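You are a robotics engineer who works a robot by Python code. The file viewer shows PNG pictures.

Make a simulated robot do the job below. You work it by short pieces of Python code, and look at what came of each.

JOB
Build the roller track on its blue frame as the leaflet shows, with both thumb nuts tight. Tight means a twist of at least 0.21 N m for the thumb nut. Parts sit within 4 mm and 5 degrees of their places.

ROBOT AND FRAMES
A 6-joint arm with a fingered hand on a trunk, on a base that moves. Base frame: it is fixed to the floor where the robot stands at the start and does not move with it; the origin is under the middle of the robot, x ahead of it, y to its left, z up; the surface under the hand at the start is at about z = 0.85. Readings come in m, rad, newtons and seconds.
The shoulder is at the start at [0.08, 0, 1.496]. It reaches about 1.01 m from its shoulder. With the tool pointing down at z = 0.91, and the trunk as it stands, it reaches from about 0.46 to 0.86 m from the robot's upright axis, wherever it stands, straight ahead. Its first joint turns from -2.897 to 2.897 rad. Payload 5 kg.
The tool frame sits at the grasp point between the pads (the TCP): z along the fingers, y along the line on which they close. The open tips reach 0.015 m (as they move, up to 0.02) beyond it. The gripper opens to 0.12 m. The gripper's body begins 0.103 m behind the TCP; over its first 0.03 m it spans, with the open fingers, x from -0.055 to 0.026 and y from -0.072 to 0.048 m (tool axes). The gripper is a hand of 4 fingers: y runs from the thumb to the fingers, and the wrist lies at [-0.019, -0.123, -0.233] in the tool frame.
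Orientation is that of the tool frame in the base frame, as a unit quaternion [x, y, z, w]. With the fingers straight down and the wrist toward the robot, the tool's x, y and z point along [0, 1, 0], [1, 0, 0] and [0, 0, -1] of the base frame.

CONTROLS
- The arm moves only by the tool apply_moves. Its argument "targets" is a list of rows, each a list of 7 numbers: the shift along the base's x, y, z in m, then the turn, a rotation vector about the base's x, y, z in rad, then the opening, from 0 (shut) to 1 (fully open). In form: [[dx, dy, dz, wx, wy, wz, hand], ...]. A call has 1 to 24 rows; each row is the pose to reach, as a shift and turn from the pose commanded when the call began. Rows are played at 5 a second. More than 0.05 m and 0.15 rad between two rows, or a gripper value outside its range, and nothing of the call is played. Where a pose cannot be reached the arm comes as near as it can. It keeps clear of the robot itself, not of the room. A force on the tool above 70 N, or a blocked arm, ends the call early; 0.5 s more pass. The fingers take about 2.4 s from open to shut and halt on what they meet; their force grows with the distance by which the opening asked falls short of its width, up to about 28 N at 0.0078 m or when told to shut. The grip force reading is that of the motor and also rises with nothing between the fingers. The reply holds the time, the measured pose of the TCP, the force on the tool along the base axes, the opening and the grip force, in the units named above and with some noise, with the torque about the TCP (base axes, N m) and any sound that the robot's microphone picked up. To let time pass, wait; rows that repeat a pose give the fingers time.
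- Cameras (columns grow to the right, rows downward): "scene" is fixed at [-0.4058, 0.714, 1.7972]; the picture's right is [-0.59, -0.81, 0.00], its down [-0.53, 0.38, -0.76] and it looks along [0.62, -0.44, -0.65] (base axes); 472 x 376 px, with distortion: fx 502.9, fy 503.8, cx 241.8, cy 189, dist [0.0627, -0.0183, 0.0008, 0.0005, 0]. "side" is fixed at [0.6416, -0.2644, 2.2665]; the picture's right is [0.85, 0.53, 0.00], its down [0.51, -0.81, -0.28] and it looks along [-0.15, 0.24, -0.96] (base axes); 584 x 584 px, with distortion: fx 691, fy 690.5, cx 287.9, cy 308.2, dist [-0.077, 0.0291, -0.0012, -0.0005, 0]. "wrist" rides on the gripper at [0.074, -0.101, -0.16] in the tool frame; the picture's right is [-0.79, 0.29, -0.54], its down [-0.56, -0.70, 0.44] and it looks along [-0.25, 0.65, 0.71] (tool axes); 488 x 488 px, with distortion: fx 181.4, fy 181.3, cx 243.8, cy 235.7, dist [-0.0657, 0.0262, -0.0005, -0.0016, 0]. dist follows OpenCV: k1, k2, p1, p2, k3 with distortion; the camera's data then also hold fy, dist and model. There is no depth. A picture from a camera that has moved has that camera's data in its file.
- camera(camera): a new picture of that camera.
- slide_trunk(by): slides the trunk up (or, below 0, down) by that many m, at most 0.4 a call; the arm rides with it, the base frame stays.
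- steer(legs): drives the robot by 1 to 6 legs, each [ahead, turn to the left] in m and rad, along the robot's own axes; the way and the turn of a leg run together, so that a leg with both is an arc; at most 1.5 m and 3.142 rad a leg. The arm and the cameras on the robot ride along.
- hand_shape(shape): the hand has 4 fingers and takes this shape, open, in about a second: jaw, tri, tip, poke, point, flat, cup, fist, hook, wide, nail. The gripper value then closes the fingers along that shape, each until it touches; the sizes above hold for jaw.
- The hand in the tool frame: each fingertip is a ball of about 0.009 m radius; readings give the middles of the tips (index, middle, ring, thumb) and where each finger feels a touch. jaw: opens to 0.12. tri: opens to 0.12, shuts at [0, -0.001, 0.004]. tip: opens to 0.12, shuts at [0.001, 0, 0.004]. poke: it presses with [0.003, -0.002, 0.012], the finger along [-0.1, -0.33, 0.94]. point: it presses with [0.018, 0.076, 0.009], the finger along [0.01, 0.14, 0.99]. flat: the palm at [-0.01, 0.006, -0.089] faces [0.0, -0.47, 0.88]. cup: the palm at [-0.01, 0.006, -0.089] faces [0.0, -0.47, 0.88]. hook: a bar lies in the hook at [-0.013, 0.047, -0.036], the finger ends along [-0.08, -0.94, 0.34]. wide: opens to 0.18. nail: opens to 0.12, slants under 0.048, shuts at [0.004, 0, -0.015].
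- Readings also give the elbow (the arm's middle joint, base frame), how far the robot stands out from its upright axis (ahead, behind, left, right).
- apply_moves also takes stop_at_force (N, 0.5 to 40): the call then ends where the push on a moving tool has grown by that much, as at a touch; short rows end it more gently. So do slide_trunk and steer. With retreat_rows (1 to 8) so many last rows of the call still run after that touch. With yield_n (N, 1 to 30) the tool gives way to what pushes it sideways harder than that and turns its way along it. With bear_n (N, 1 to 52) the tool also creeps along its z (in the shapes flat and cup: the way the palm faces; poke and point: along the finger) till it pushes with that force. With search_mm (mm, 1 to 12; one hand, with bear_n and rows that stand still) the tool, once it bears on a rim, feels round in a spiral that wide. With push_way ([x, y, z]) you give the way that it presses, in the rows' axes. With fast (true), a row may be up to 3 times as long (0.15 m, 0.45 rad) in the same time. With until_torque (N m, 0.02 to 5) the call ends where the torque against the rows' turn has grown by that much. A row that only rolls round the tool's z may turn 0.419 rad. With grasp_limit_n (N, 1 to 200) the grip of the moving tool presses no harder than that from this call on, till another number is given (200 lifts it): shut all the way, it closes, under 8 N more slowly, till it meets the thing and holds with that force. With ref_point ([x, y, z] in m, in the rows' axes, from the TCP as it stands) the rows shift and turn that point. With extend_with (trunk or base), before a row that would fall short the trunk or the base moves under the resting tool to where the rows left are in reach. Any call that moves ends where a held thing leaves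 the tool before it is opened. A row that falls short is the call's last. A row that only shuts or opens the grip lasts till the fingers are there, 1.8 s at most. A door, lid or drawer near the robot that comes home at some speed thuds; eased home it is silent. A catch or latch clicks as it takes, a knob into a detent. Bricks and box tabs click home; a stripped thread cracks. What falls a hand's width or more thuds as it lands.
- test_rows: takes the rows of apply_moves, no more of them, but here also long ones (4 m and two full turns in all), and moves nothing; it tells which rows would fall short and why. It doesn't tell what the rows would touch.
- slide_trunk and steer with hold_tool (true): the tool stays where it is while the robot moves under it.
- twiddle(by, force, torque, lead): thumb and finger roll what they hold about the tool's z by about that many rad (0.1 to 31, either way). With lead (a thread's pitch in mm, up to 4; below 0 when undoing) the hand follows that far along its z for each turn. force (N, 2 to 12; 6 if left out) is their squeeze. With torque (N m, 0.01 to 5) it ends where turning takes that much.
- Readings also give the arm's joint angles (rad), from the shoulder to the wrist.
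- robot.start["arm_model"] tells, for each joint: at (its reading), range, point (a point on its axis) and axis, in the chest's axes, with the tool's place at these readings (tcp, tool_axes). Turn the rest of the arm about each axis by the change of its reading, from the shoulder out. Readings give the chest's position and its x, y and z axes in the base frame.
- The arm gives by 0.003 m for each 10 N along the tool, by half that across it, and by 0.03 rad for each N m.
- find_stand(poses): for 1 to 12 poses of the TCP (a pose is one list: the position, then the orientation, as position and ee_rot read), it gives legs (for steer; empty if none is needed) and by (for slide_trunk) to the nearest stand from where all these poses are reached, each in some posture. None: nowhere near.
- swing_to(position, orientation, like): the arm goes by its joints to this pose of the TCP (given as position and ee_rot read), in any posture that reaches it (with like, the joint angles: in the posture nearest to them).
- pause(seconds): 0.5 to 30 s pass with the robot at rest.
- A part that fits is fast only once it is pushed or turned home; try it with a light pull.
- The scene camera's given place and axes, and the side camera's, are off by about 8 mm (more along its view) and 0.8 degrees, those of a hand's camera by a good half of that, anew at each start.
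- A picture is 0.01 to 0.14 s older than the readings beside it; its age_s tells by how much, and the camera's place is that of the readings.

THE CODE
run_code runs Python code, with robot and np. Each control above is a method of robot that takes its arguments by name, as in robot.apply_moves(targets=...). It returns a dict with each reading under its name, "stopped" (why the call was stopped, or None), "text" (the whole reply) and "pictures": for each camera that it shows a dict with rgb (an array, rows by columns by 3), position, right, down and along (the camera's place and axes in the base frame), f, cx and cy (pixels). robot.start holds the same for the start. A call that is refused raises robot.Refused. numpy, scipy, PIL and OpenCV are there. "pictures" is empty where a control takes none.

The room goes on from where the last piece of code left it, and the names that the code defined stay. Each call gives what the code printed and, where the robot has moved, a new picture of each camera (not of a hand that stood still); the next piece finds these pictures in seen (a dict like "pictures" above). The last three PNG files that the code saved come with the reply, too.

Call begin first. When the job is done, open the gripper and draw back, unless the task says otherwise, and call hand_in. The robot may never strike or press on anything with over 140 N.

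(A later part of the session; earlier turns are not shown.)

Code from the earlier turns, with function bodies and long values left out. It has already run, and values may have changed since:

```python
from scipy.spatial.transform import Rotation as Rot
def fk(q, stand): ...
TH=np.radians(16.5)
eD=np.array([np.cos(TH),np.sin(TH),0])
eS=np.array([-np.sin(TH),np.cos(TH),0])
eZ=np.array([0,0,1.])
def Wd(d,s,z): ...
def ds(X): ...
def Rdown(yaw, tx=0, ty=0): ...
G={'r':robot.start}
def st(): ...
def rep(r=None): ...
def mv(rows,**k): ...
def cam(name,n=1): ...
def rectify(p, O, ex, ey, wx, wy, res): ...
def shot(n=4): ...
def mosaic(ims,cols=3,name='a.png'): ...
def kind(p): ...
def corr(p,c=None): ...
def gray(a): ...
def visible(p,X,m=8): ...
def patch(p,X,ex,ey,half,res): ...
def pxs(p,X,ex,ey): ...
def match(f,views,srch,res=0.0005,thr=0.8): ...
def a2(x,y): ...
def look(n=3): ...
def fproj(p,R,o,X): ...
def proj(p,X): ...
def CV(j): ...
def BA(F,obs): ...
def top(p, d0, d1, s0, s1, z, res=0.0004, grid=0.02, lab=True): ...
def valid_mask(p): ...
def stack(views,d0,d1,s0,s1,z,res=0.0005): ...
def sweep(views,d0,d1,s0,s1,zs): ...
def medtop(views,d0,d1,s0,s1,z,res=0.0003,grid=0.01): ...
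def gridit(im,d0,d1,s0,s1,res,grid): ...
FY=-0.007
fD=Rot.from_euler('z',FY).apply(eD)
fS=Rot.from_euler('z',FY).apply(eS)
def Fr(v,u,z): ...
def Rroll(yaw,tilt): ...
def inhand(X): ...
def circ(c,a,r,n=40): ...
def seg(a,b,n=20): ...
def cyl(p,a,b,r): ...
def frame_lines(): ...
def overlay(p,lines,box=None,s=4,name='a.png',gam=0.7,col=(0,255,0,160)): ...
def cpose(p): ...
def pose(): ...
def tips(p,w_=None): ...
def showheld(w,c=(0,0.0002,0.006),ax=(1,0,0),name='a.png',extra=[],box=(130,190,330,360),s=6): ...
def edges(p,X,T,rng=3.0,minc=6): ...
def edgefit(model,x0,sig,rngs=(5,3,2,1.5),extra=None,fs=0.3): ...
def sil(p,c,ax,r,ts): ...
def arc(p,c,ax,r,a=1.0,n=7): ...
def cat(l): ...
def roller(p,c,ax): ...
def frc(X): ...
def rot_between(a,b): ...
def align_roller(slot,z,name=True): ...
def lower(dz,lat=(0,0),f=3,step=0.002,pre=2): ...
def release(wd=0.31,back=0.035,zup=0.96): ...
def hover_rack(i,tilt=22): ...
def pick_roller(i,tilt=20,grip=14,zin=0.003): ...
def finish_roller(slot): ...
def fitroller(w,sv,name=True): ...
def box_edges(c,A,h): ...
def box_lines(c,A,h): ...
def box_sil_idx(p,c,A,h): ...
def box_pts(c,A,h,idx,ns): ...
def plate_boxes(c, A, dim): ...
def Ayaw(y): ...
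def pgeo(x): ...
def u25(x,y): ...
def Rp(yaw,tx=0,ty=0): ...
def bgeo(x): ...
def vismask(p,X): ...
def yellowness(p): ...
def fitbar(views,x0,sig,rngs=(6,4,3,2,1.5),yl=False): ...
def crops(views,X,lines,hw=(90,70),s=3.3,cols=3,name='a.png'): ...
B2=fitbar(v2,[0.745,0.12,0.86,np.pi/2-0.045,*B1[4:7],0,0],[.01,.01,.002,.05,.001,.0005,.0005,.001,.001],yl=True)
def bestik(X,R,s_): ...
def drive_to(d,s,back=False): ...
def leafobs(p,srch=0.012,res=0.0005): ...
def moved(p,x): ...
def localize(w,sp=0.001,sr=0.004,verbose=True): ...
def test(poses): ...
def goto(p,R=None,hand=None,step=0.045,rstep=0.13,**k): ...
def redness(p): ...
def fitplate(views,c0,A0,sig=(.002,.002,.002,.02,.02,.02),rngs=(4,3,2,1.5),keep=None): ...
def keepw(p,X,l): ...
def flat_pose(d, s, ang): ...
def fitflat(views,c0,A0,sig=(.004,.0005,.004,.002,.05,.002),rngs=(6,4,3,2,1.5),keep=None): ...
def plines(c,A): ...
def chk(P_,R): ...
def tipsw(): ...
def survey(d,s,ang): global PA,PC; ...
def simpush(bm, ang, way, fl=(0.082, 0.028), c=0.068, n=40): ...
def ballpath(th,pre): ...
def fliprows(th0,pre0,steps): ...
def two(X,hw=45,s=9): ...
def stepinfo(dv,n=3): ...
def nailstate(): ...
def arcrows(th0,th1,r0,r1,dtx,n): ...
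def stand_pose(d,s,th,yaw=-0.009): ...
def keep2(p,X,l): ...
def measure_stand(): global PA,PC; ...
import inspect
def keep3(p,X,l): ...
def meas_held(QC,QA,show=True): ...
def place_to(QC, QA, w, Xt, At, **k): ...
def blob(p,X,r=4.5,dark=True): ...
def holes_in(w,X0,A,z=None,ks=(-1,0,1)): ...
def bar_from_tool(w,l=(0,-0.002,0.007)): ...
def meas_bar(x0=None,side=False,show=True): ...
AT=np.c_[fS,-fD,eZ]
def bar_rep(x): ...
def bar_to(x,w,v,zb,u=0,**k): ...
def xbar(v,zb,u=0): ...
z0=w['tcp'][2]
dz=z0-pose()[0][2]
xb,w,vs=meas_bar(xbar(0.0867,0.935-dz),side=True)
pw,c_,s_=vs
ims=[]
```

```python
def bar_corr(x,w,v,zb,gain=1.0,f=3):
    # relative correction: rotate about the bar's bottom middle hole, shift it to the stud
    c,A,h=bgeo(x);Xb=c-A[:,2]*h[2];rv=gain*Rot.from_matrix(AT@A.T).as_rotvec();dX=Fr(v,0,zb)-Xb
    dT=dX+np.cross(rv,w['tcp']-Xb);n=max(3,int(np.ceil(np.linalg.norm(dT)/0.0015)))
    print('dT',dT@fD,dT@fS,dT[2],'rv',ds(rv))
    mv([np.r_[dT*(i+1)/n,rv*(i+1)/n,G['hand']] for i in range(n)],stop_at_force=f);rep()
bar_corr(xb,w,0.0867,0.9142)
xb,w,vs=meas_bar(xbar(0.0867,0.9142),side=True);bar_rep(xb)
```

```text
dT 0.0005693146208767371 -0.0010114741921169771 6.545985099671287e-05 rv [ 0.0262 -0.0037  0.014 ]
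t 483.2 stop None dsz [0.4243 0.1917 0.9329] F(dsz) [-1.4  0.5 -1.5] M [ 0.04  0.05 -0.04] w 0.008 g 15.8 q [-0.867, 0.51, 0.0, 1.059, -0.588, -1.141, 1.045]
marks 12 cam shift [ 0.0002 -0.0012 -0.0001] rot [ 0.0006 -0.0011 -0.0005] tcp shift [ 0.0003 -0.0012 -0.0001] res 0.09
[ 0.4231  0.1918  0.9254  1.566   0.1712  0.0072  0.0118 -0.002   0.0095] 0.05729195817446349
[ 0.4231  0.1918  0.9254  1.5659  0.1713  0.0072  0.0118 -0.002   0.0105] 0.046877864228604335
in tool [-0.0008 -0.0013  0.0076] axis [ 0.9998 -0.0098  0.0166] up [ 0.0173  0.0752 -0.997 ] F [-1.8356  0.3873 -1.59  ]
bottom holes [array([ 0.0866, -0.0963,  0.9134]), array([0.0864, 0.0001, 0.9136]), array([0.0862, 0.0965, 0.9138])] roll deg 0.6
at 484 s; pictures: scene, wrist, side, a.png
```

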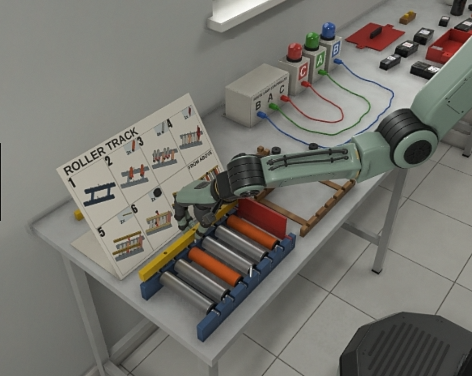

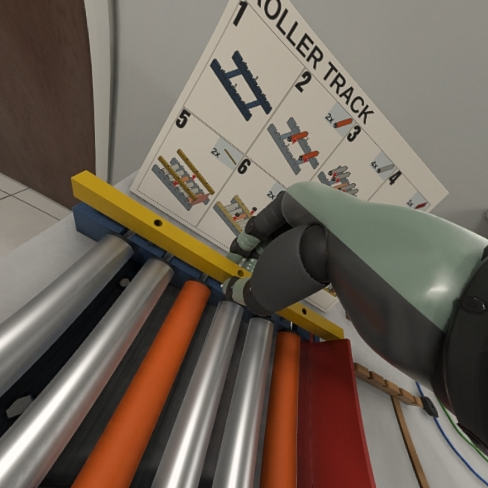

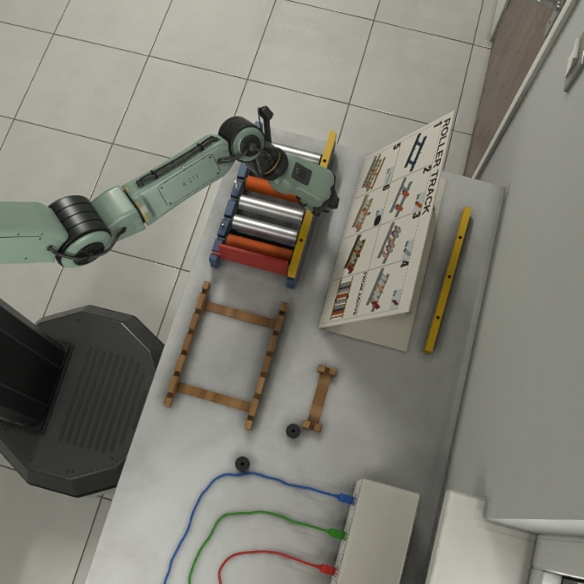

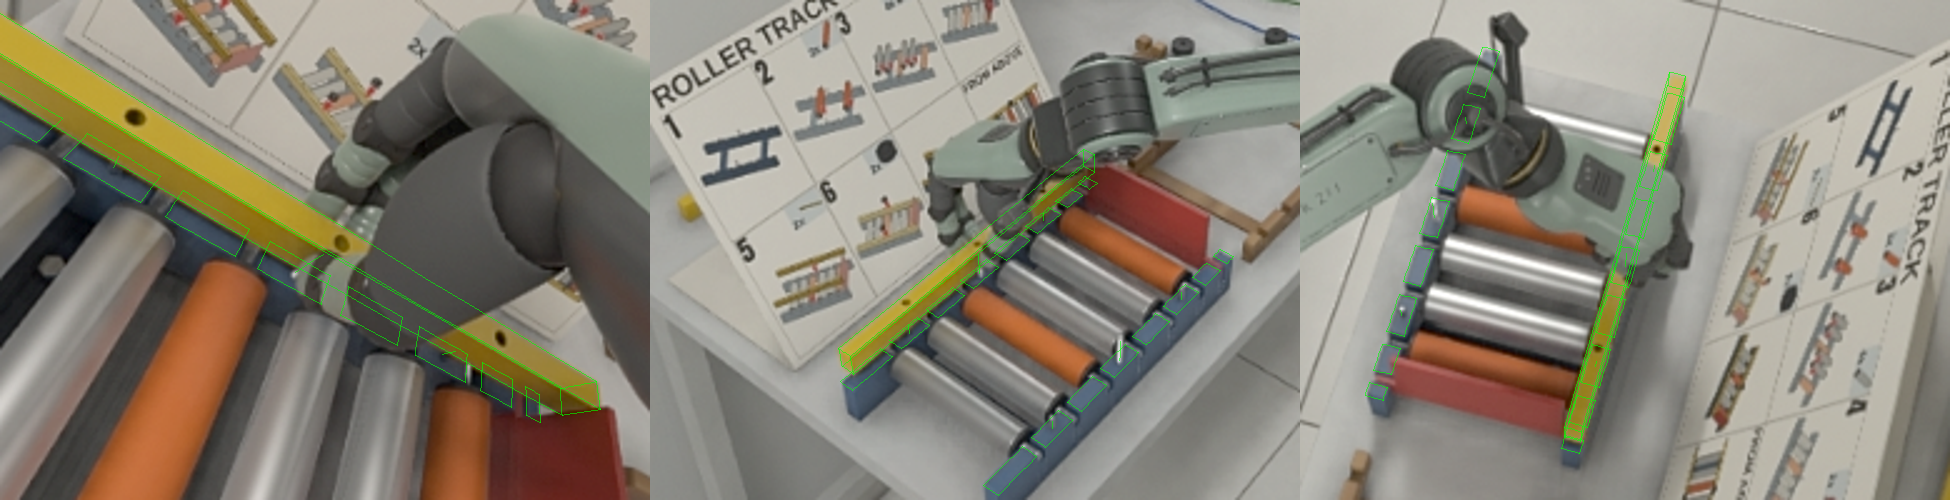

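```python
z0=w['tcp'][2]
lower(0.010,lat=(-0.0006,0),f=3,step=0.001)
dz=z0-pose()[0][2];print('went',dz)
xb,w,vs=meas_bar(xbar(0.0867,0.9136-dz),side=True);bar_rep(xb)
```

```text
t 486.2 stop None dsz [0.424  0.1918 0.9221] F(dsz) [-0.5 -0.2 -1.2] M [-0.   -0.01  0.01] w 0.008 g 16.3 q [-0.869, 0.511, 0.0, 1.025, -0.599, -1.115, 1.068]
went 0.008945762187306472
marks 11 cam shift [ 0.0005  0.0002 -0.0015] rot [-0.0003  0.0004 -0.0017] tcp shift [ 0.0003 -0.0001 -0.0015] res 0.05
[ 0.4227  0.1913  0.9151  1.5632  0.1713  0.0072  0.0118  0.0048 -0.001 ] 0.05361142325339225
[0.4227 0.1913 0.9151 1.5632 0.1713 0.0072 0.0117 0.0051 0.    ] 0.04706359803290788
in tool [ 0.0001 -0.0012  0.0091] axis [ 0.9997 -0.0077  0.0235] up [ 0.0239  0.0651 -0.9976] F [ 0.1108 -0.1893 -1.07  ]
bottom holes [array([ 0.0861, -0.0969,  0.9039]), array([ 0.0861, -0.0005,  0.9034]), array([0.0862, 0.0959, 0.9029])] roll deg 0.0
at 487 s; pictures: scene, wrist, side, a.png
```

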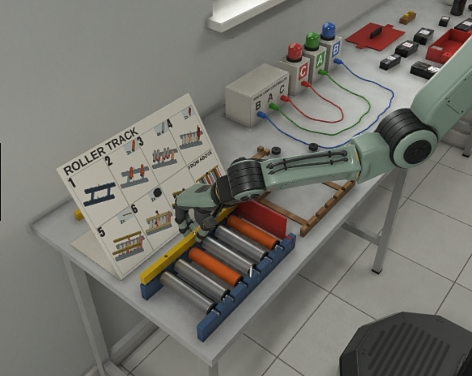

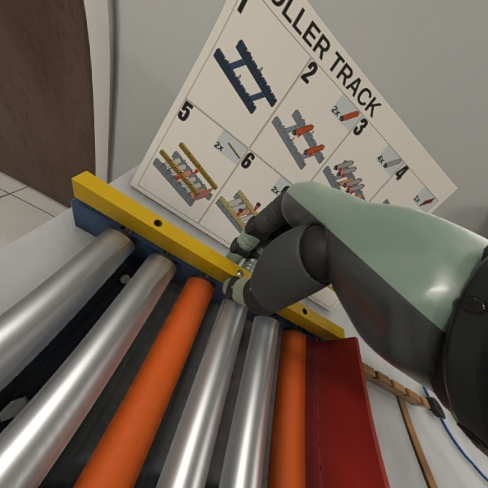

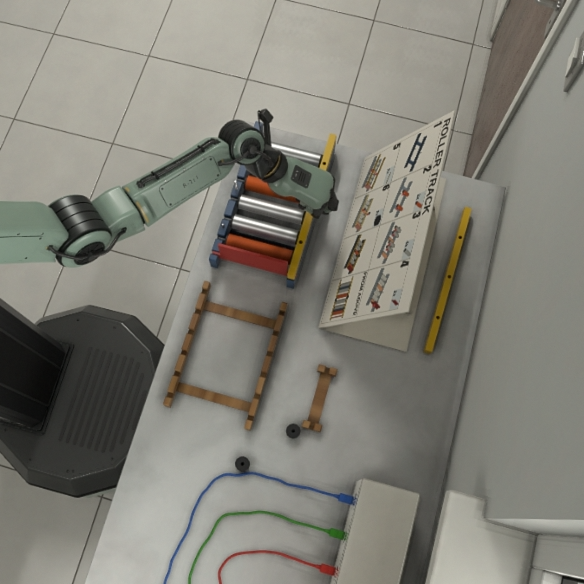

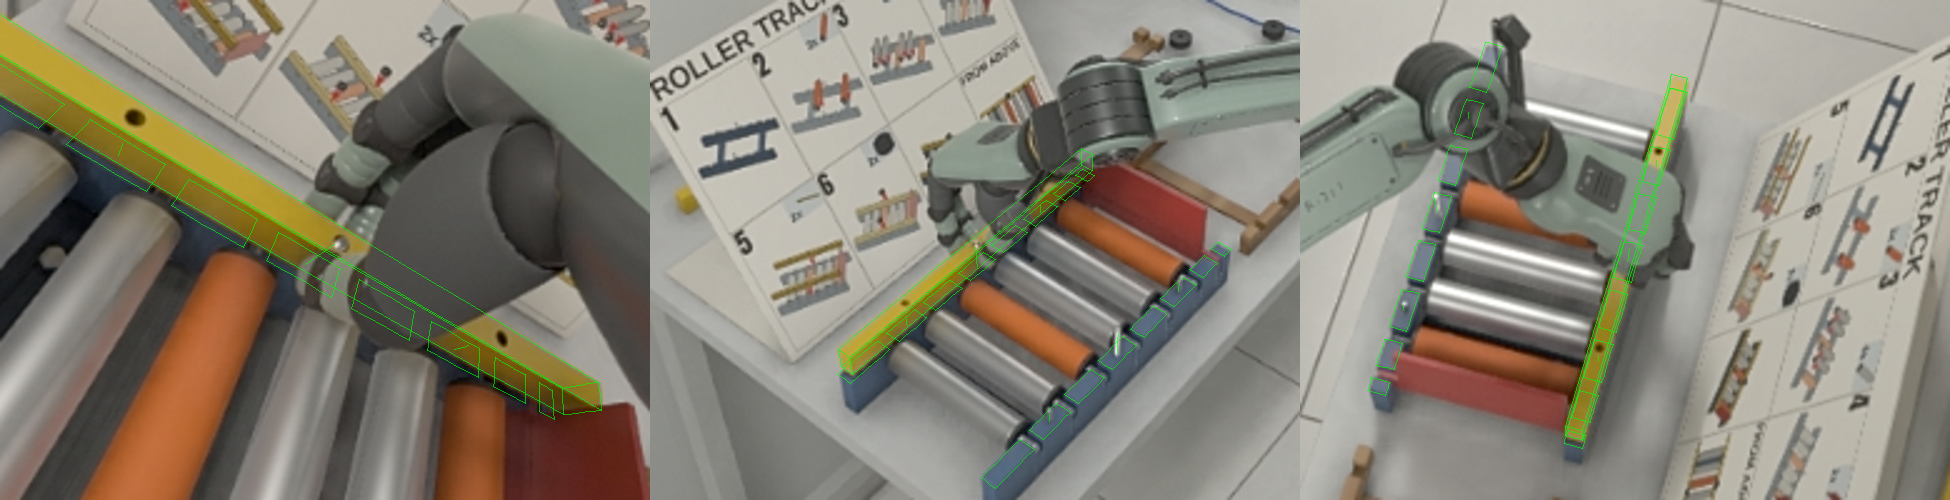

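```python
z0=w['tcp'][2]
lower(0.012,f=4,step=0.001)
dz=z0-pose()[0][2];print('went',dz)
xb,w,vs=meas_bar(xbar(0.0867,0.9034-dz),side=True);bar_rep(xb);print(G['r'].get('touch'))
```

```text
t 489.4 stop stopped in row 11: the force on the tool changed by as much as was asked; the commanded pose now lies on the row's line, as far along as the tool got dsz [0.4244 0.1915 0.9166] F(dsz) [-0.1 -0.9  0.7] M [ 0.    0.01 -0.01] w 0.0081 g 15.7 q [-0.869, 0.517, 0.0, 0.995, -0.606, -1.094, 1.084]
went 0.008589480103250224
marks 11 cam shift [-0.      0.0004 -0.0002] rot [-0.0014 -0.0007 -0.0009] tcp shift [ 0.      0.0001 -0.    ] res 0.03
[ 0.423   0.1917  0.9083  1.5634  0.1712  0.0071  0.0117 -0.0019  0.0009] 0.045844864599200265
[ 0.423   0.1917  0.9083  1.5633  0.1712  0.0072  0.0116 -0.0019  0.0032] 0.0430452903831674
in tool [ 0.0003 -0.0014  0.0073] axis [ 0.9998 -0.0083  0.0181] up [ 0.0186  0.0686 -0.9975] F [0.098 0.19  0.63 ]
bottom holes [array([ 0.0863, -0.0964,  0.8966]), array([0.0863, 0.    , 0.8968]), array([0.0864, 0.0964, 0.897 ])] roll deg 0.2
[[0.0118, 0.0059, 0.005], [-0.011, 0.0064, 0.0038], None, [0.0011, -0.0091, 0.0039]]
at 490 s; pictures: scene, wrist, side, a.png
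```

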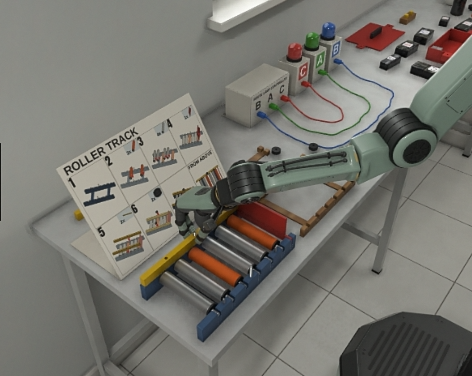

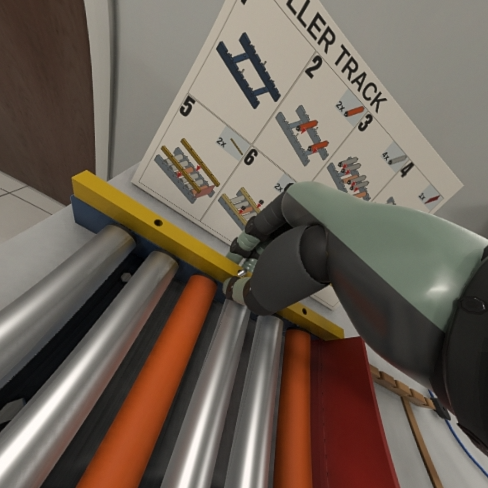

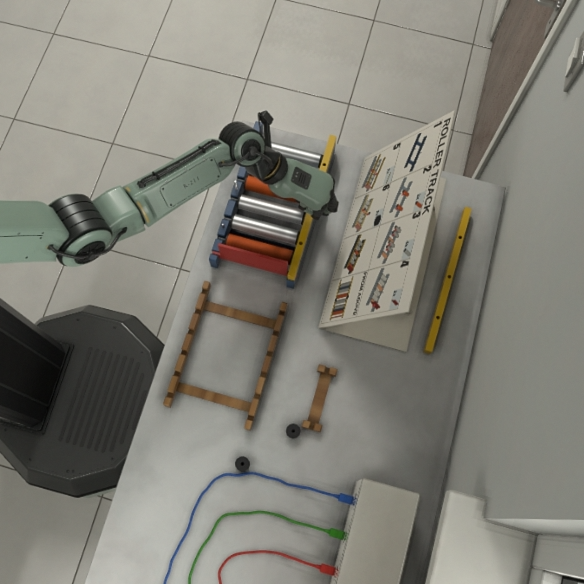

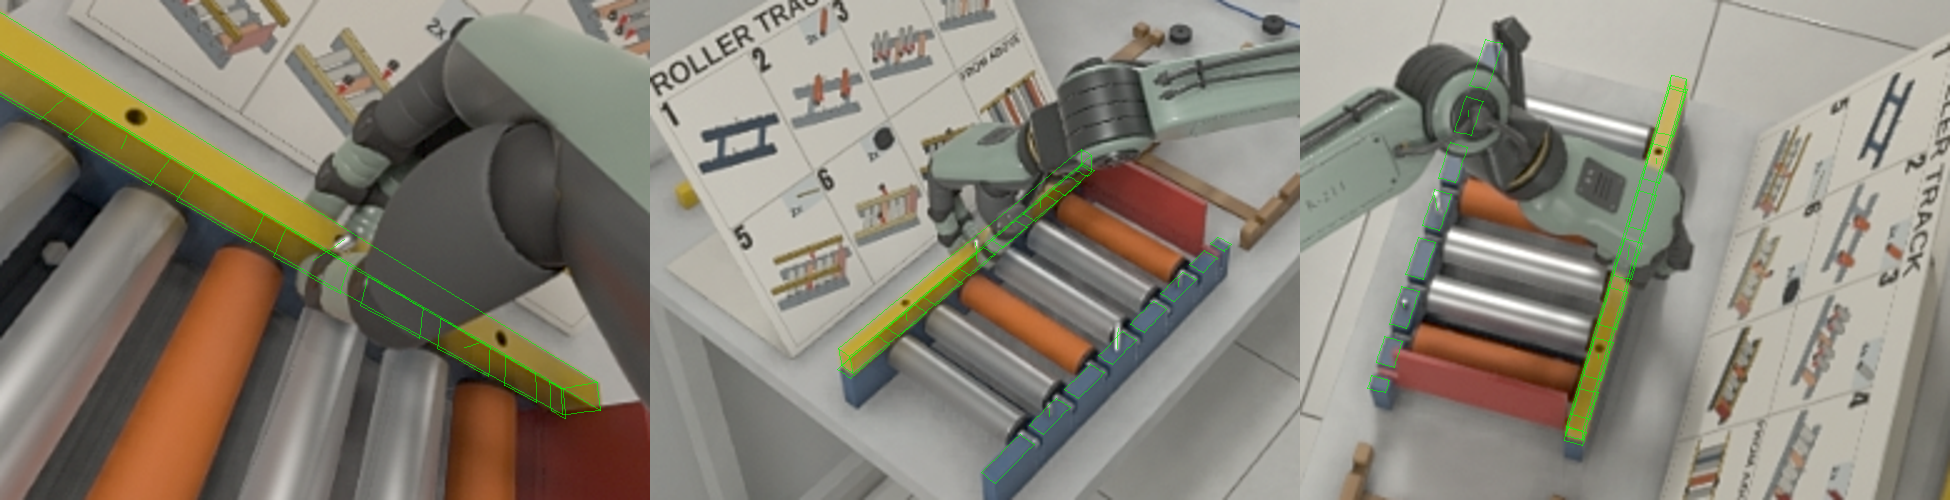

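```python
mv([[0,0,0,0,0,0,0.17]]*3);rep()
release(wd=0.28,back=0.035,zup=0.97)
xb,w,vs=meas_bar(xb,side=True,show=False);bar_rep(xb)
crops(vs[:2],Fr(0.0867,0.02,0.9),[],hw=(100,80),s=4.8,cols=2)
```

```text
t 491.5 stop None dsz [0.4244 0.1917 0.9164] F(dsz) [-0.7  0.7 -0.5] M [0.04 0.04 0.  ] w 0.021 g 0.0 q [-0.869, 0.518, 0.0, 0.993, -0.606, -1.094, 1.084]
t 492.5 stop None dsz [0.4244 0.1917 0.9165] F(dsz) [-0.8  0.7 -0.1] M [-0.01  0.01  0.  ] w 0.0316 g 0.0 q [-0.869, 0.518, 0.0, 0.993, -0.606, -1.094, 1.084]
t 494.3 stop None dsz [0.4207 0.1897 0.9505] F(dsz) [-0.2  0.9 -0.1] M [0.02 0.   0.02] w 0.0316 g 0.1 q [-0.871, 0.496, 0.0, 1.133, -0.578, -1.192, 1.014]
marks 13 cam shift [ 0.001  -0.0002 -0.0006] rot [-0.0006 -0.     -0.0003] tcp shift [ 0.001  -0.0003 -0.0005] res 0.05
[ 0.423   0.1917  0.9086  1.5637  0.1713  0.0071  0.0115 -0.0003  0.004 ] 0.05610258448998118
[ 0.423   0.1917  0.9086  1.5636  0.1713  0.0071  0.0115 -0.0002  0.0055] 0.055735785353200736
in tool [ 0.001  -0.0017  0.0624] axis [ 0.9998 -0.0087  0.0186] up [ 0.0191  0.0713 -0.9973] F [-0.0589 -0.1286  0.28  ]
bottom holes [array([ 0.0863, -0.0964,  0.8971]), array([ 0.0863, -0.    ,  0.8971]), array([0.0864, 0.0964, 0.8971])] roll deg 0.3
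at 495 s; pictures: scene, wrist, side, a.png
```

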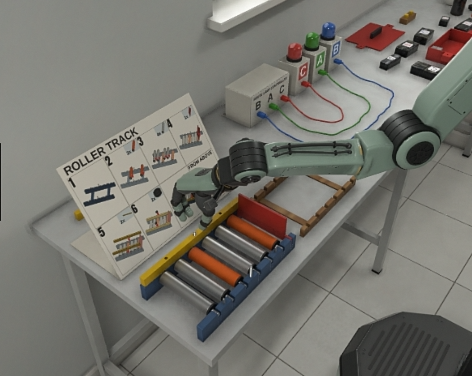

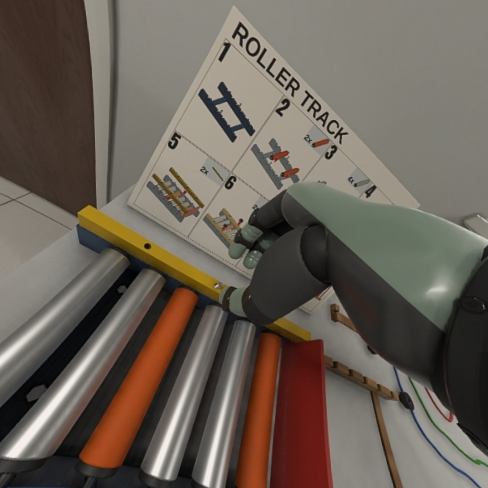

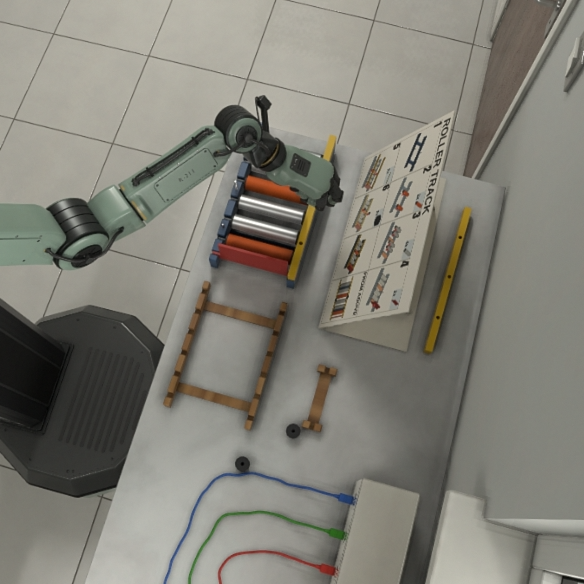

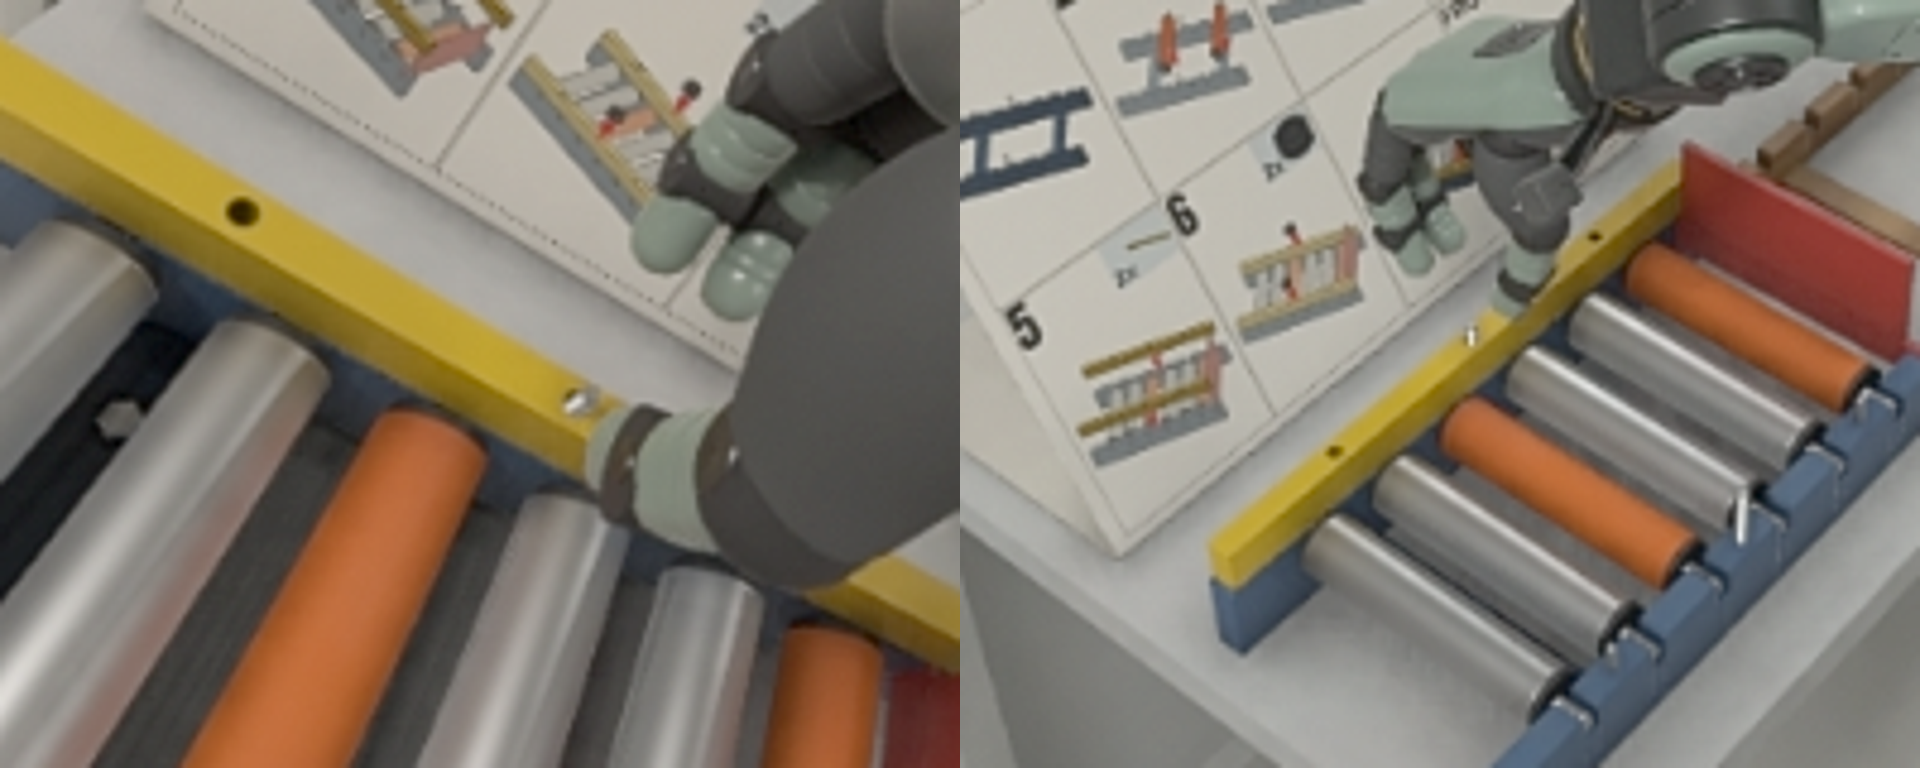

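```python
p,R=pose();goto(np.r_[p[:2],1.04],None,step=0.02);rep()
goto(Wd(0.40,-0.22,1.04),Rp(0));rep()
G['r']=robot.steer(legs=[[0.19,0]]);rep();print(ds([*G['r']['robot x, y, heading'][:2],0]),G['r']['robot x, y, heading'][2]-TH)
G['r']=robot.slide_trunk(by=-0.08);rep()
G['r']=robot.hand_shape(shape='tip');G['hand']=1.0
mv([[0,0,0,0,0,0,0.33]]*2);rep()
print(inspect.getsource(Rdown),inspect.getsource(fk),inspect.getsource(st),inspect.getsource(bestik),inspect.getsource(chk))
```

```text
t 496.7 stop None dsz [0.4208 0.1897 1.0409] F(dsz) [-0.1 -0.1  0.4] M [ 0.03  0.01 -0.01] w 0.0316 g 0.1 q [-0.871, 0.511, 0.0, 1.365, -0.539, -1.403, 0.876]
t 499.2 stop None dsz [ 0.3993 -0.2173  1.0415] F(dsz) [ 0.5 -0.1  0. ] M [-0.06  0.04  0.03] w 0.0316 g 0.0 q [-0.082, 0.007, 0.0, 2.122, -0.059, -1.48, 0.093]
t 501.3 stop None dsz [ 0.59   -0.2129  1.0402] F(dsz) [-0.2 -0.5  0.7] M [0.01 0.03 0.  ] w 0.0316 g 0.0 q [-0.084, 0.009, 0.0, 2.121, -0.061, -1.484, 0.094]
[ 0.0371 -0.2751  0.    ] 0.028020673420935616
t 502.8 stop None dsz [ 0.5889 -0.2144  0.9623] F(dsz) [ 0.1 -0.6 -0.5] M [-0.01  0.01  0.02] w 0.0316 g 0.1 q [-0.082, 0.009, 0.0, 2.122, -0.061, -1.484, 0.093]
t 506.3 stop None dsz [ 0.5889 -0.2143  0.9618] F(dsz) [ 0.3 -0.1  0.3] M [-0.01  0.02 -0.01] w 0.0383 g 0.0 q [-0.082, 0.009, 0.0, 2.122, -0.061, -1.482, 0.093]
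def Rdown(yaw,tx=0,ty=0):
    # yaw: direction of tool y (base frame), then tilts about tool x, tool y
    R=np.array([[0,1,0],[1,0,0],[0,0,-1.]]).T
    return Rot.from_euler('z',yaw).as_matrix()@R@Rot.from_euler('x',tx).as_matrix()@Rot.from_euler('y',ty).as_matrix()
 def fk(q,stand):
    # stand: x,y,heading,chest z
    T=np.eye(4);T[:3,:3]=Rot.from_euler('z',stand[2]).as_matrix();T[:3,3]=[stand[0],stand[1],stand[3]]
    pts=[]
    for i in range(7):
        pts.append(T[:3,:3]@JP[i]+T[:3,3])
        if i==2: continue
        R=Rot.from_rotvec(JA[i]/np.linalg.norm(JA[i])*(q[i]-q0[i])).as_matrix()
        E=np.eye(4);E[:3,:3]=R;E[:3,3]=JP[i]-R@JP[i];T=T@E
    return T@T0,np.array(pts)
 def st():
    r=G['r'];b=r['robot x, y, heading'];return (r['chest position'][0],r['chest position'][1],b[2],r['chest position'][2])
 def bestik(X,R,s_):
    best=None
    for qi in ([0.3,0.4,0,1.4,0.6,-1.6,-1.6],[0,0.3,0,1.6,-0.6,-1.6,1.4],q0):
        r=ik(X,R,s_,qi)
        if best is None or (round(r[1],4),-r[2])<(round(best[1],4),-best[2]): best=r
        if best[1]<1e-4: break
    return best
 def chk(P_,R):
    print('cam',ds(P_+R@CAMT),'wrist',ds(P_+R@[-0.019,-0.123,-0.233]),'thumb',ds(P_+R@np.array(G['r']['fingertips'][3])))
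at 506 s; pictures: scene, wrist, side
```

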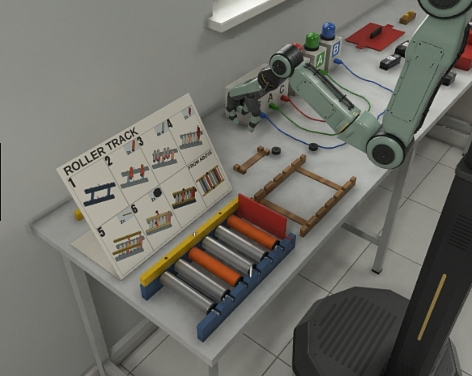

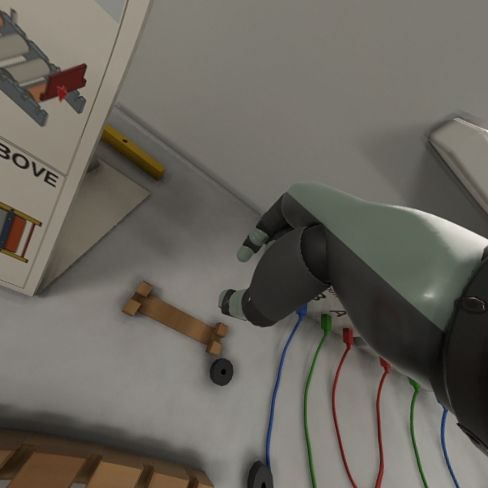

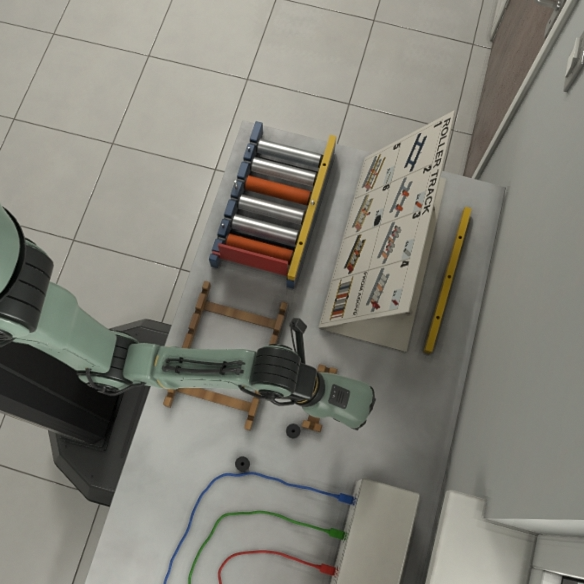

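```python
HS=np.array([[0,0.03,0.004,.011],[0.003,0.04,-0.02,.012],[0.006,0.046,-0.05,.013],[0.008,0.04,-0.075,.013],[0.01,0.033,-0.10,.018],[-0.014,0.035,-0.105,.018],[-0.04,0.03,-0.105,.018],[-0.014,0.035,-0.058,.013],[-0.038,0.03,-0.062,.013],[-0.034,-0.008,-0.064,.011],
 [0,-0.03,0.003,.011],[0,-0.04,-0.03,.014],[0,-0.042,-0.07,.022],[0,-0.042,-0.105,.025],[-0.015,-0.005,-0.13,.04],[-0.017,-0.05,-0.16,.04],[-0.018,-0.085,-0.19,.045],[-0.019,-0.123,-0.233,.06],[0.078,-0.11,-0.17,.025],[0.04,-0.105,-0.19,.02]])
def spheres(X,R,elbow=None):
    C=X+HS[:,:3]@R.T;r=HS[:,3]
    if elbow is not None:
        t=np.linspace(0.15,1,7)[:,None];C=np.r_[C,C[17]*(1-t)+np.array(elbow)*t];r=np.r_[r,[0.055]*7]
    return C,r
def dbox(D,lo,hi): return np.linalg.norm(np.maximum(0,np.maximum(np.array(lo)-D,D-np.array(hi))),axis=-1)
def obst(C):
    D=np.c_[C@eD,C@eS,C[:,2]];o={}
    a=np.array([0.506,0.85]);b=np.array([0.652,1.113]);t=np.clip((D[:,[0,2]]-a)@(b-a)/((b-a)@(b-a)),0,1)
    e=np.linalg.norm(D[:,[0,2]]-(a+t[:,None]*(b-a)),axis=1);o['leaf']=np.hypot(e,np.maximum(0,np.maximum(-0.056-D[:,1],D[:,1]-0.362)))-0.004
    o['foot']=dbox(D,(0.506,-0.056,0.84),(0.696,0.362,0.855));o['wall']=0.83-D[:,0];o['ctl']=dbox(D,(0.655,-0.56,0.84),(0.77,-0.342,0.969))
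    o['sill']=dbox(D,(0.765,-1,1.145),(0.9,-0.325,1.185));o['stand']=dbox(D,(0.524,-0.267,0.84),(0.563,-0.131,0.869));o['table']=D[:,2]-0.85
    o['rack']=dbox(D,(0.24,-0.30,0.84),(0.43,-0.025,0.877));o['stop']=dbox(D,(0.26,0.03,0.84),(0.41,0.04,0.952))
    return o
def clear(X,R,arm=True):
    el=None;info=''
    if arm:
        q,err,mg=bestik(X,R,st());el=fk(q,st())[1][3];info=(q.round(2),round(err,4),round(mg,2))
    C,r=spheres(X,R,el);o=obst(C);return {k:(round(float((v-r).min()),3),int((v-r).argmin())) for k,v in o.items()},info
def sph_lines(p,C,r):
    L=[]
    for c,rr in zip(C,r):
        n=c-p['position'];n/=np.linalg.norm(n);a=np.cross(n,[0,0.3,1]);a/=np.linalg.norm(a);b=np.cross(n,a)
        L.append(np.array([c+rr*(a*np.cos(t)+b*np.sin(t)) for t in np.linspace(0,2*np.pi,24)]))
    return L
P_,R=pose();C,r=spheres(P_,R,G['r']['elbow']);c_=corr(cam('scene',2));s_=corr(cam('side',2))
ims=[]
for p in (c_,s_):
    uv=proj(p,P_+[0,0,0.12])[0].astype(int);ims.append(overlay(p,sph_lines(p,C,r),(uv[0]-100,uv[1]-80,uv[0]+80,uv[1]+80),5,None))
mosaic(ims,2)
XG=Wd(0.7395,-0.030,0.868)
for yaw,tx,ty in [(0,15,25),(0,15,-25),(0,10,35),(-3,10,40),(7,8,35),(15,5,35),(25,0,30),(0,15,35)]:
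    print(yaw,tx,ty,clear(XG,Rp(np.radians(yaw),tx,ty)))
```

```text
0 15 25 ({'leaf': (0.014, 18), 'foot': (0.012, 10), 'wall': (0.016, 5), 'ctl': (0.173, 20), 'sill': (0.147, 17), 'stand': (0.159, 11), 'table': (-0.004, 0), 'rack': (0.178, 24), 'stop': (0.223, 23)}, (array([-0.19,  0.5 ,  0.  ,  1.12,  0.27, -1.15,  0.37]), np.float64(0.0), np.float64(0.86)))
0 15 -25 ({'leaf': (-0.039, 17), 'foot': (0.012, 10), 'wall': (0.013, 5), 'ctl': (0.291, 8), 'sill': (0.315, 21), 'stand': (0.167, 10), 'table': (-0.004, 0), 'rack': (0.239, 23), 'stop': (0.187, 23)}, (array([-0.49,  0.79,  0.  ,  0.65, -0.53, -1.28,  0.44]), np.float64(0.0), np.float64(0.62)))
0 10 35 ({'leaf': (0.003, 18), 'foot': (0.01, 10), 'wall': (0.024, 2), 'ctl': (0.13, 17), 'sill': (0.142, 17), 'stand': (0.147, 12), 'table': (-0.001, 0), 'rack': (0.154, 23), 'stop': (0.225, 23)}, (array([-0.14,  0.42,  0.  ,  1.17,  0.45, -1.01,  0.3 ]), np.float64(0.0), np.float64(1.0)))
-3 10 40 ({'leaf': (0.007, 18), 'foot': (0.01, 10), 'wall': (0.026, 2), 'ctl': (0.115, 17), 'sill': (0.147, 17), 'stand': (0.137, 20), 'table': (-0.001, 0), 'rack': (0.144, 23), 'stop': (0.225, 23)}, (array([-0.13,  0.39,  0.  ,  1.18,  0.52, -0.95,  0.33]), np.float64(0.0), np.float64(1.06)))
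7 8 35 ({'leaf': (0.006, 18), 'foot': (0.009, 10), 'wall': (0.019, 5), 'ctl': (0.119, 17), 'sill': (0.129, 17), 'stand': (0.148, 12), 'table': (-0.0, 0), 'rack': (0.158, 23), 'stop': (0.234, 23)}, (array([-0.12,  0.45,  0.  ,  1.11,  0.55, -1.02,  0.11]), np.float64(0.0), np.float64(0.98)))
15 5 35 ({'leaf': (0.014, 18), 'foot': (0.008, 10), 'wall': (0.014, 5), 'ctl': (0.106, 17), 'sill': (0.116, 17), 'stand': (0.149, 12), 'table': (0.001, 0), 'rack': (0.164, 23), 'stop': (0.244, 23)}, (array([-0.09,  0.49,  0.  ,  1.03,  0.66, -1.04, -0.11]), np.float64(0.0), np.float64(0.97)))
25 0 30 ({'leaf': (0.015, 18), 'foot': (0.008, 10), 'wall': (0.008, 6), 'ctl': (0.107, 17), 'sill': (0.109, 17), 'stand': (0.15, 12), 'table': (0.004, 0), 'rack': (0.171, 23), 'stop': (0.249, 24)}, (array([-0.09,  0.52,  0.  ,  0.99,  0.71, -1.06, -0.35]), np.float64(0.0), np.float64(0.95)))
0 15 35 ({'leaf': (0.016, 18), 'foot': (0.012, 10), 'wall': (0.018, 4), 'ctl': (0.134, 17), 'sill': (0.129, 17), 'stand': (0.153, 12), 'table': (-0.004, 0), 'rack': (0.166, 23), 'stop': (0.232, 23)}, (array([-0.14,  0.47,  0.  ,  1.11,  0.45, -1.08,  0.33]), np.float64(0.0), np.float64(0.93)))
at 506 s; pictures: a.png
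```

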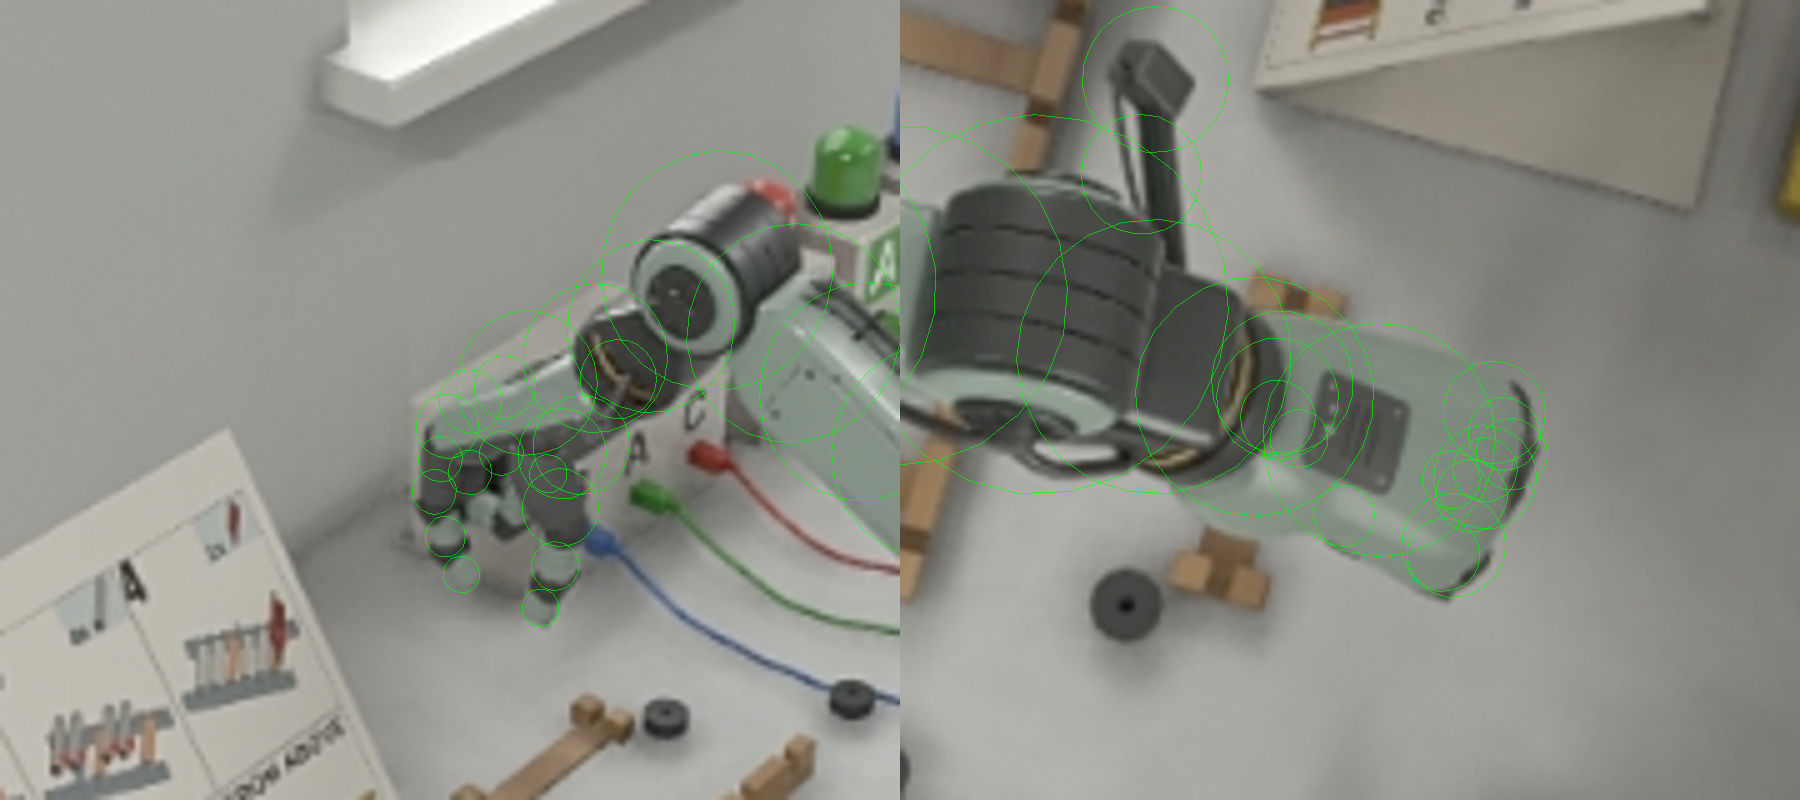

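```python
HS[18]=[0.078,-0.106,-0.167,.019];HS[17,3]=0.055
def brief(X,R):
    o,i=clear(X,R);return {k:v for k,v in o.items() if v[0]<0.05},i
for yaw in (-3,5):
  for tx in (0,5):
    for ty in (45,52,58):
        R=Rp(np.radians(yaw),tx,ty);print(yaw,tx,ty,brief(XG,R),'| after 0.1:',{k:v for k,v in brief(XG-0.1*eS-0.005*eD,R)[0].items() if k=='ctl'})
```

```text
-3 0 45 ({'leaf': (0.012, 18), 'foot': (0.006, 10), 'wall': (0.033, 2), 'table': (0.004, 0)}, (array([-0.11,  0.31,  0.  ,  1.21,  0.7 , -0.75,  0.14]), np.float64(0.0), np.float64(1.17))) | after 0.1: {'ctl': (0.028, 17)}
-3 0 52 ({'leaf': (0.032, 18), 'foot': (0.007, 10), 'wall': (0.033, 2), 'table': (0.005, 0)}, (array([-0.08,  0.31,  0.  ,  1.13,  0.92, -0.72, -0.01]), np.float64(0.0), np.float64(1.1))) | after 0.1: {'ctl': (0.01, 17)}
-3 0 58 ({'leaf': (0.049, 18), 'foot': (0.007, 10), 'wall': (0.034, 2), 'table': (0.005, 0)}, (array([-0.05,  0.33,  0.  ,  1.05,  1.13, -0.71, -0.15]), np.float64(0.0), np.float64(1.01))) | after 0.1: {'ctl': (0.001, 17)}
-3 5 45 ({'leaf': (0.018, 18), 'foot': (0.008, 10), 'wall': (0.03, 2), 'table': (0.002, 0)}, (array([-0.11,  0.34,  0.  ,  1.19,  0.66, -0.83,  0.22]), np.float64(0.0), np.float64(1.15))) | after 0.1: {'ctl': (0.027, 17)}
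-3 5 52 ({'leaf': (0.037, 18), 'foot': (0.008, 10), 'wall': (0.031, 2), 'table': (0.002, 0)}, (array([-0.07,  0.34,  0.  ,  1.12,  0.85, -0.79,  0.11]), np.float64(0.0), np.float64(1.09))) | after 0.1: {'ctl': (0.006, 17)}
-3 5 58 ({'foot': (0.009, 10), 'wall': (0.031, 2), 'table': (0.002, 0)}, (array([-0.05,  0.35,  0.  ,  1.05,  1.04, -0.77, -0.01]), np.float64(0.0), np.float64(1.01))) | after 0.1: {'ctl': (-0.006, 17)}
5 0 45 ({'leaf': (0.029, 18), 'foot': (0.006, 10), 'wall': (0.029, 2), 'table': (0.004, 0)}, (array([-0.07,  0.38,  0.  ,  1.1 ,  0.83, -0.85, -0.07]), np.float64(0.0), np.float64(1.07))) | after 0.1: {'ctl': (0.007, 17)}
5 0 52 ({'foot': (0.006, 10), 'wall': (0.029, 2), 'table': (0.005, 0)}, (array([-0.04,  0.39,  0.  ,  1.01,  1.03, -0.84, -0.2 ]), np.float64(0.0), np.float64(0.97))) | after 0.1: {'ctl': (-0.017, 17)}
5 0 58 ({'foot': (0.007, 10), 'wall': (0.028, 2), 'ctl': (0.042, 17), 'table': (0.005, 0)}, (array([-0.02,  0.42,  0.  ,  0.9 ,  1.21, -0.85, -0.32]), np.float64(0.0), np.float64(0.86))) | after 0.1: {'ctl': (-0.029, 17)}
5 5 45 ({'leaf': (0.033, 18), 'foot': (0.008, 10), 'wall': (0.025, 5), 'table': (0.002, 0)}, (array([-0.07,  0.41,  0.  ,  1.08,  0.78, -0.92,  0.02]), np.float64(0.0), np.float64(1.04))) | after 0.1: {'ctl': (0.012, 17)}
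5 5 52 ({'foot': (0.008, 10), 'wall': (0.025, 5), 'table': (0.002, 0)}, (array([-0.04,  0.42,  0.  ,  0.99,  0.96, -0.9 , -0.09]), np.float64(0.0), np.float64(0.96))) | after 0.1: {'ctl': (-0.014, 17)}
5 5 58 ({'foot': (0.008, 10), 'wall': (0.026, 5), 'ctl': (0.042, 17), 'table': (0.002, 0)}, (array([-0.02,  0.44,  0.  ,  0.9 ,  1.12, -0.89, -0.19]), np.float64(0.0), np.float64(0.86))) | after 0.1: {'ctl': (-0.032, 17)}
at 506 s; pictures: none, as the robot has not moved
```

```python
def path_check(X0,R0,X1,R1,n=6):
    rv=Rot.from_matrix(R1@R0.T).as_rotvec();o={}
    for t in np.linspace(0,1,n):
        c,i=clear(X0+(X1-X0)*t,Rot.from_rotvec(rv*t).as_matrix()@R0)
        for k,v in c.items():
            if k not in o or v[0]<o[k][0]: o[k]=(v[0],v[1],round(t,2))
    return {k:v for k,v in o.items() if v[0]<0.06}
RG=Rp(0,2,47);X1=Wd(0.70,-0.11,0.93);X2=XG+[0,0,0.03]-0.045*eS
P_,R=pose();print(path_check(P_,R,X1,RG),path_check(X1,RG,X2,RG));print(test([(X1,RG),(X2,RG),(XG,RG)]))
```

```text
{} {'foot': (0.036, 10, np.float64(1.0)), 'wall': (0.03, 2, np.float64(1.0)), 'table': (0.033, 0, np.float64(1.0))}
every row is in reach
fingertips at the last pose, as now bent (base frame): [[0.744, 0.193, 0.864], [0.729, 0.132, 0.897], [0.731, 0.111, 0.889], [0.69, 0.174, 0.867]]
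at 506 s; pictures: scene, wrist, side
```

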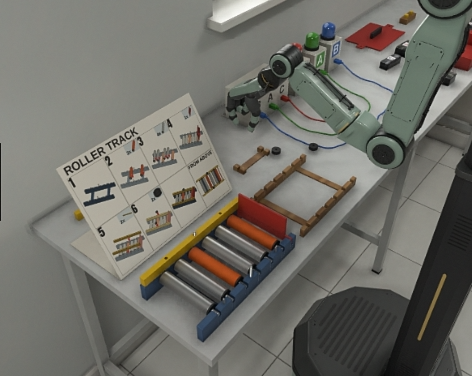

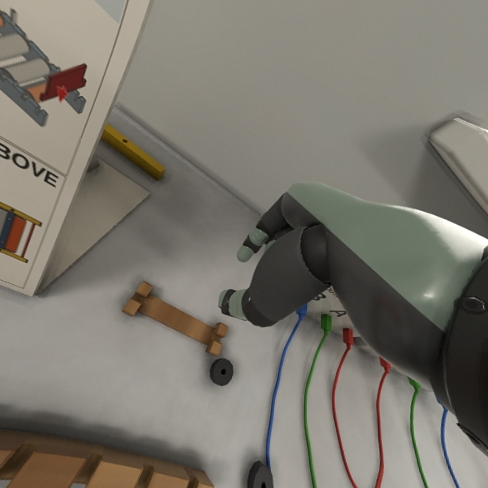

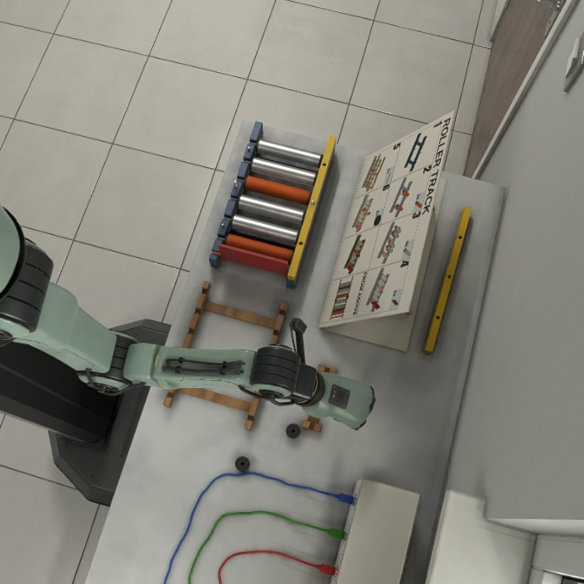

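```python
goto(X1,RG,hand=0.3,step=0.02,rstep=0.08);rep()
w=look(2);pw=localize(w);c_=corr(cam('scene',2));s_=corr(cam('side',2))
x=fitbar([pw,s_],B2,[.003,.003,.0005,.02,.0003,.0003,.0003,.001,.001],rngs=(4,3,2,1.5),yl=True)
L=box_lines(*bgeo(x))+[seg(Wd(0.83,-0.4,0.85),Wd(0.83,0.36,0.85),30),seg(Wd(0.696,-0.056,0.853),Wd(0.696,0.36,0.853),30),seg(Wd(0.506,-0.056,0.85),Wd(0.652,-0.056,1.113),20)]
mosaic([overlay(pw,L,(0,0,488,488),1.9,None),overlay(s_,L,(300,200,584,484),1.9*488/284,None)],2)
```

```text
t 508.9 stop None dsz [ 0.7011 -0.1118  0.9289] F(dsz) [0.5 0.5 0. ] M [0.02 0.01 0.02] w 0.0377 g 0.1 q [0.072, 0.216, 0.0, 1.51, 0.752, -1.094, 0.124]
no marks
[0.7474 0.126  0.8605 1.519  0.1709 0.0068 0.0122 0.     0.    ] 0.05739553498764183
[ 0.7475  0.1261  0.8603  1.5193  0.1708  0.0068  0.0123  0.0001 -0.    ] 0.04396415144712293
at 509 s; pictures: scene, wrist, side, a.png
```

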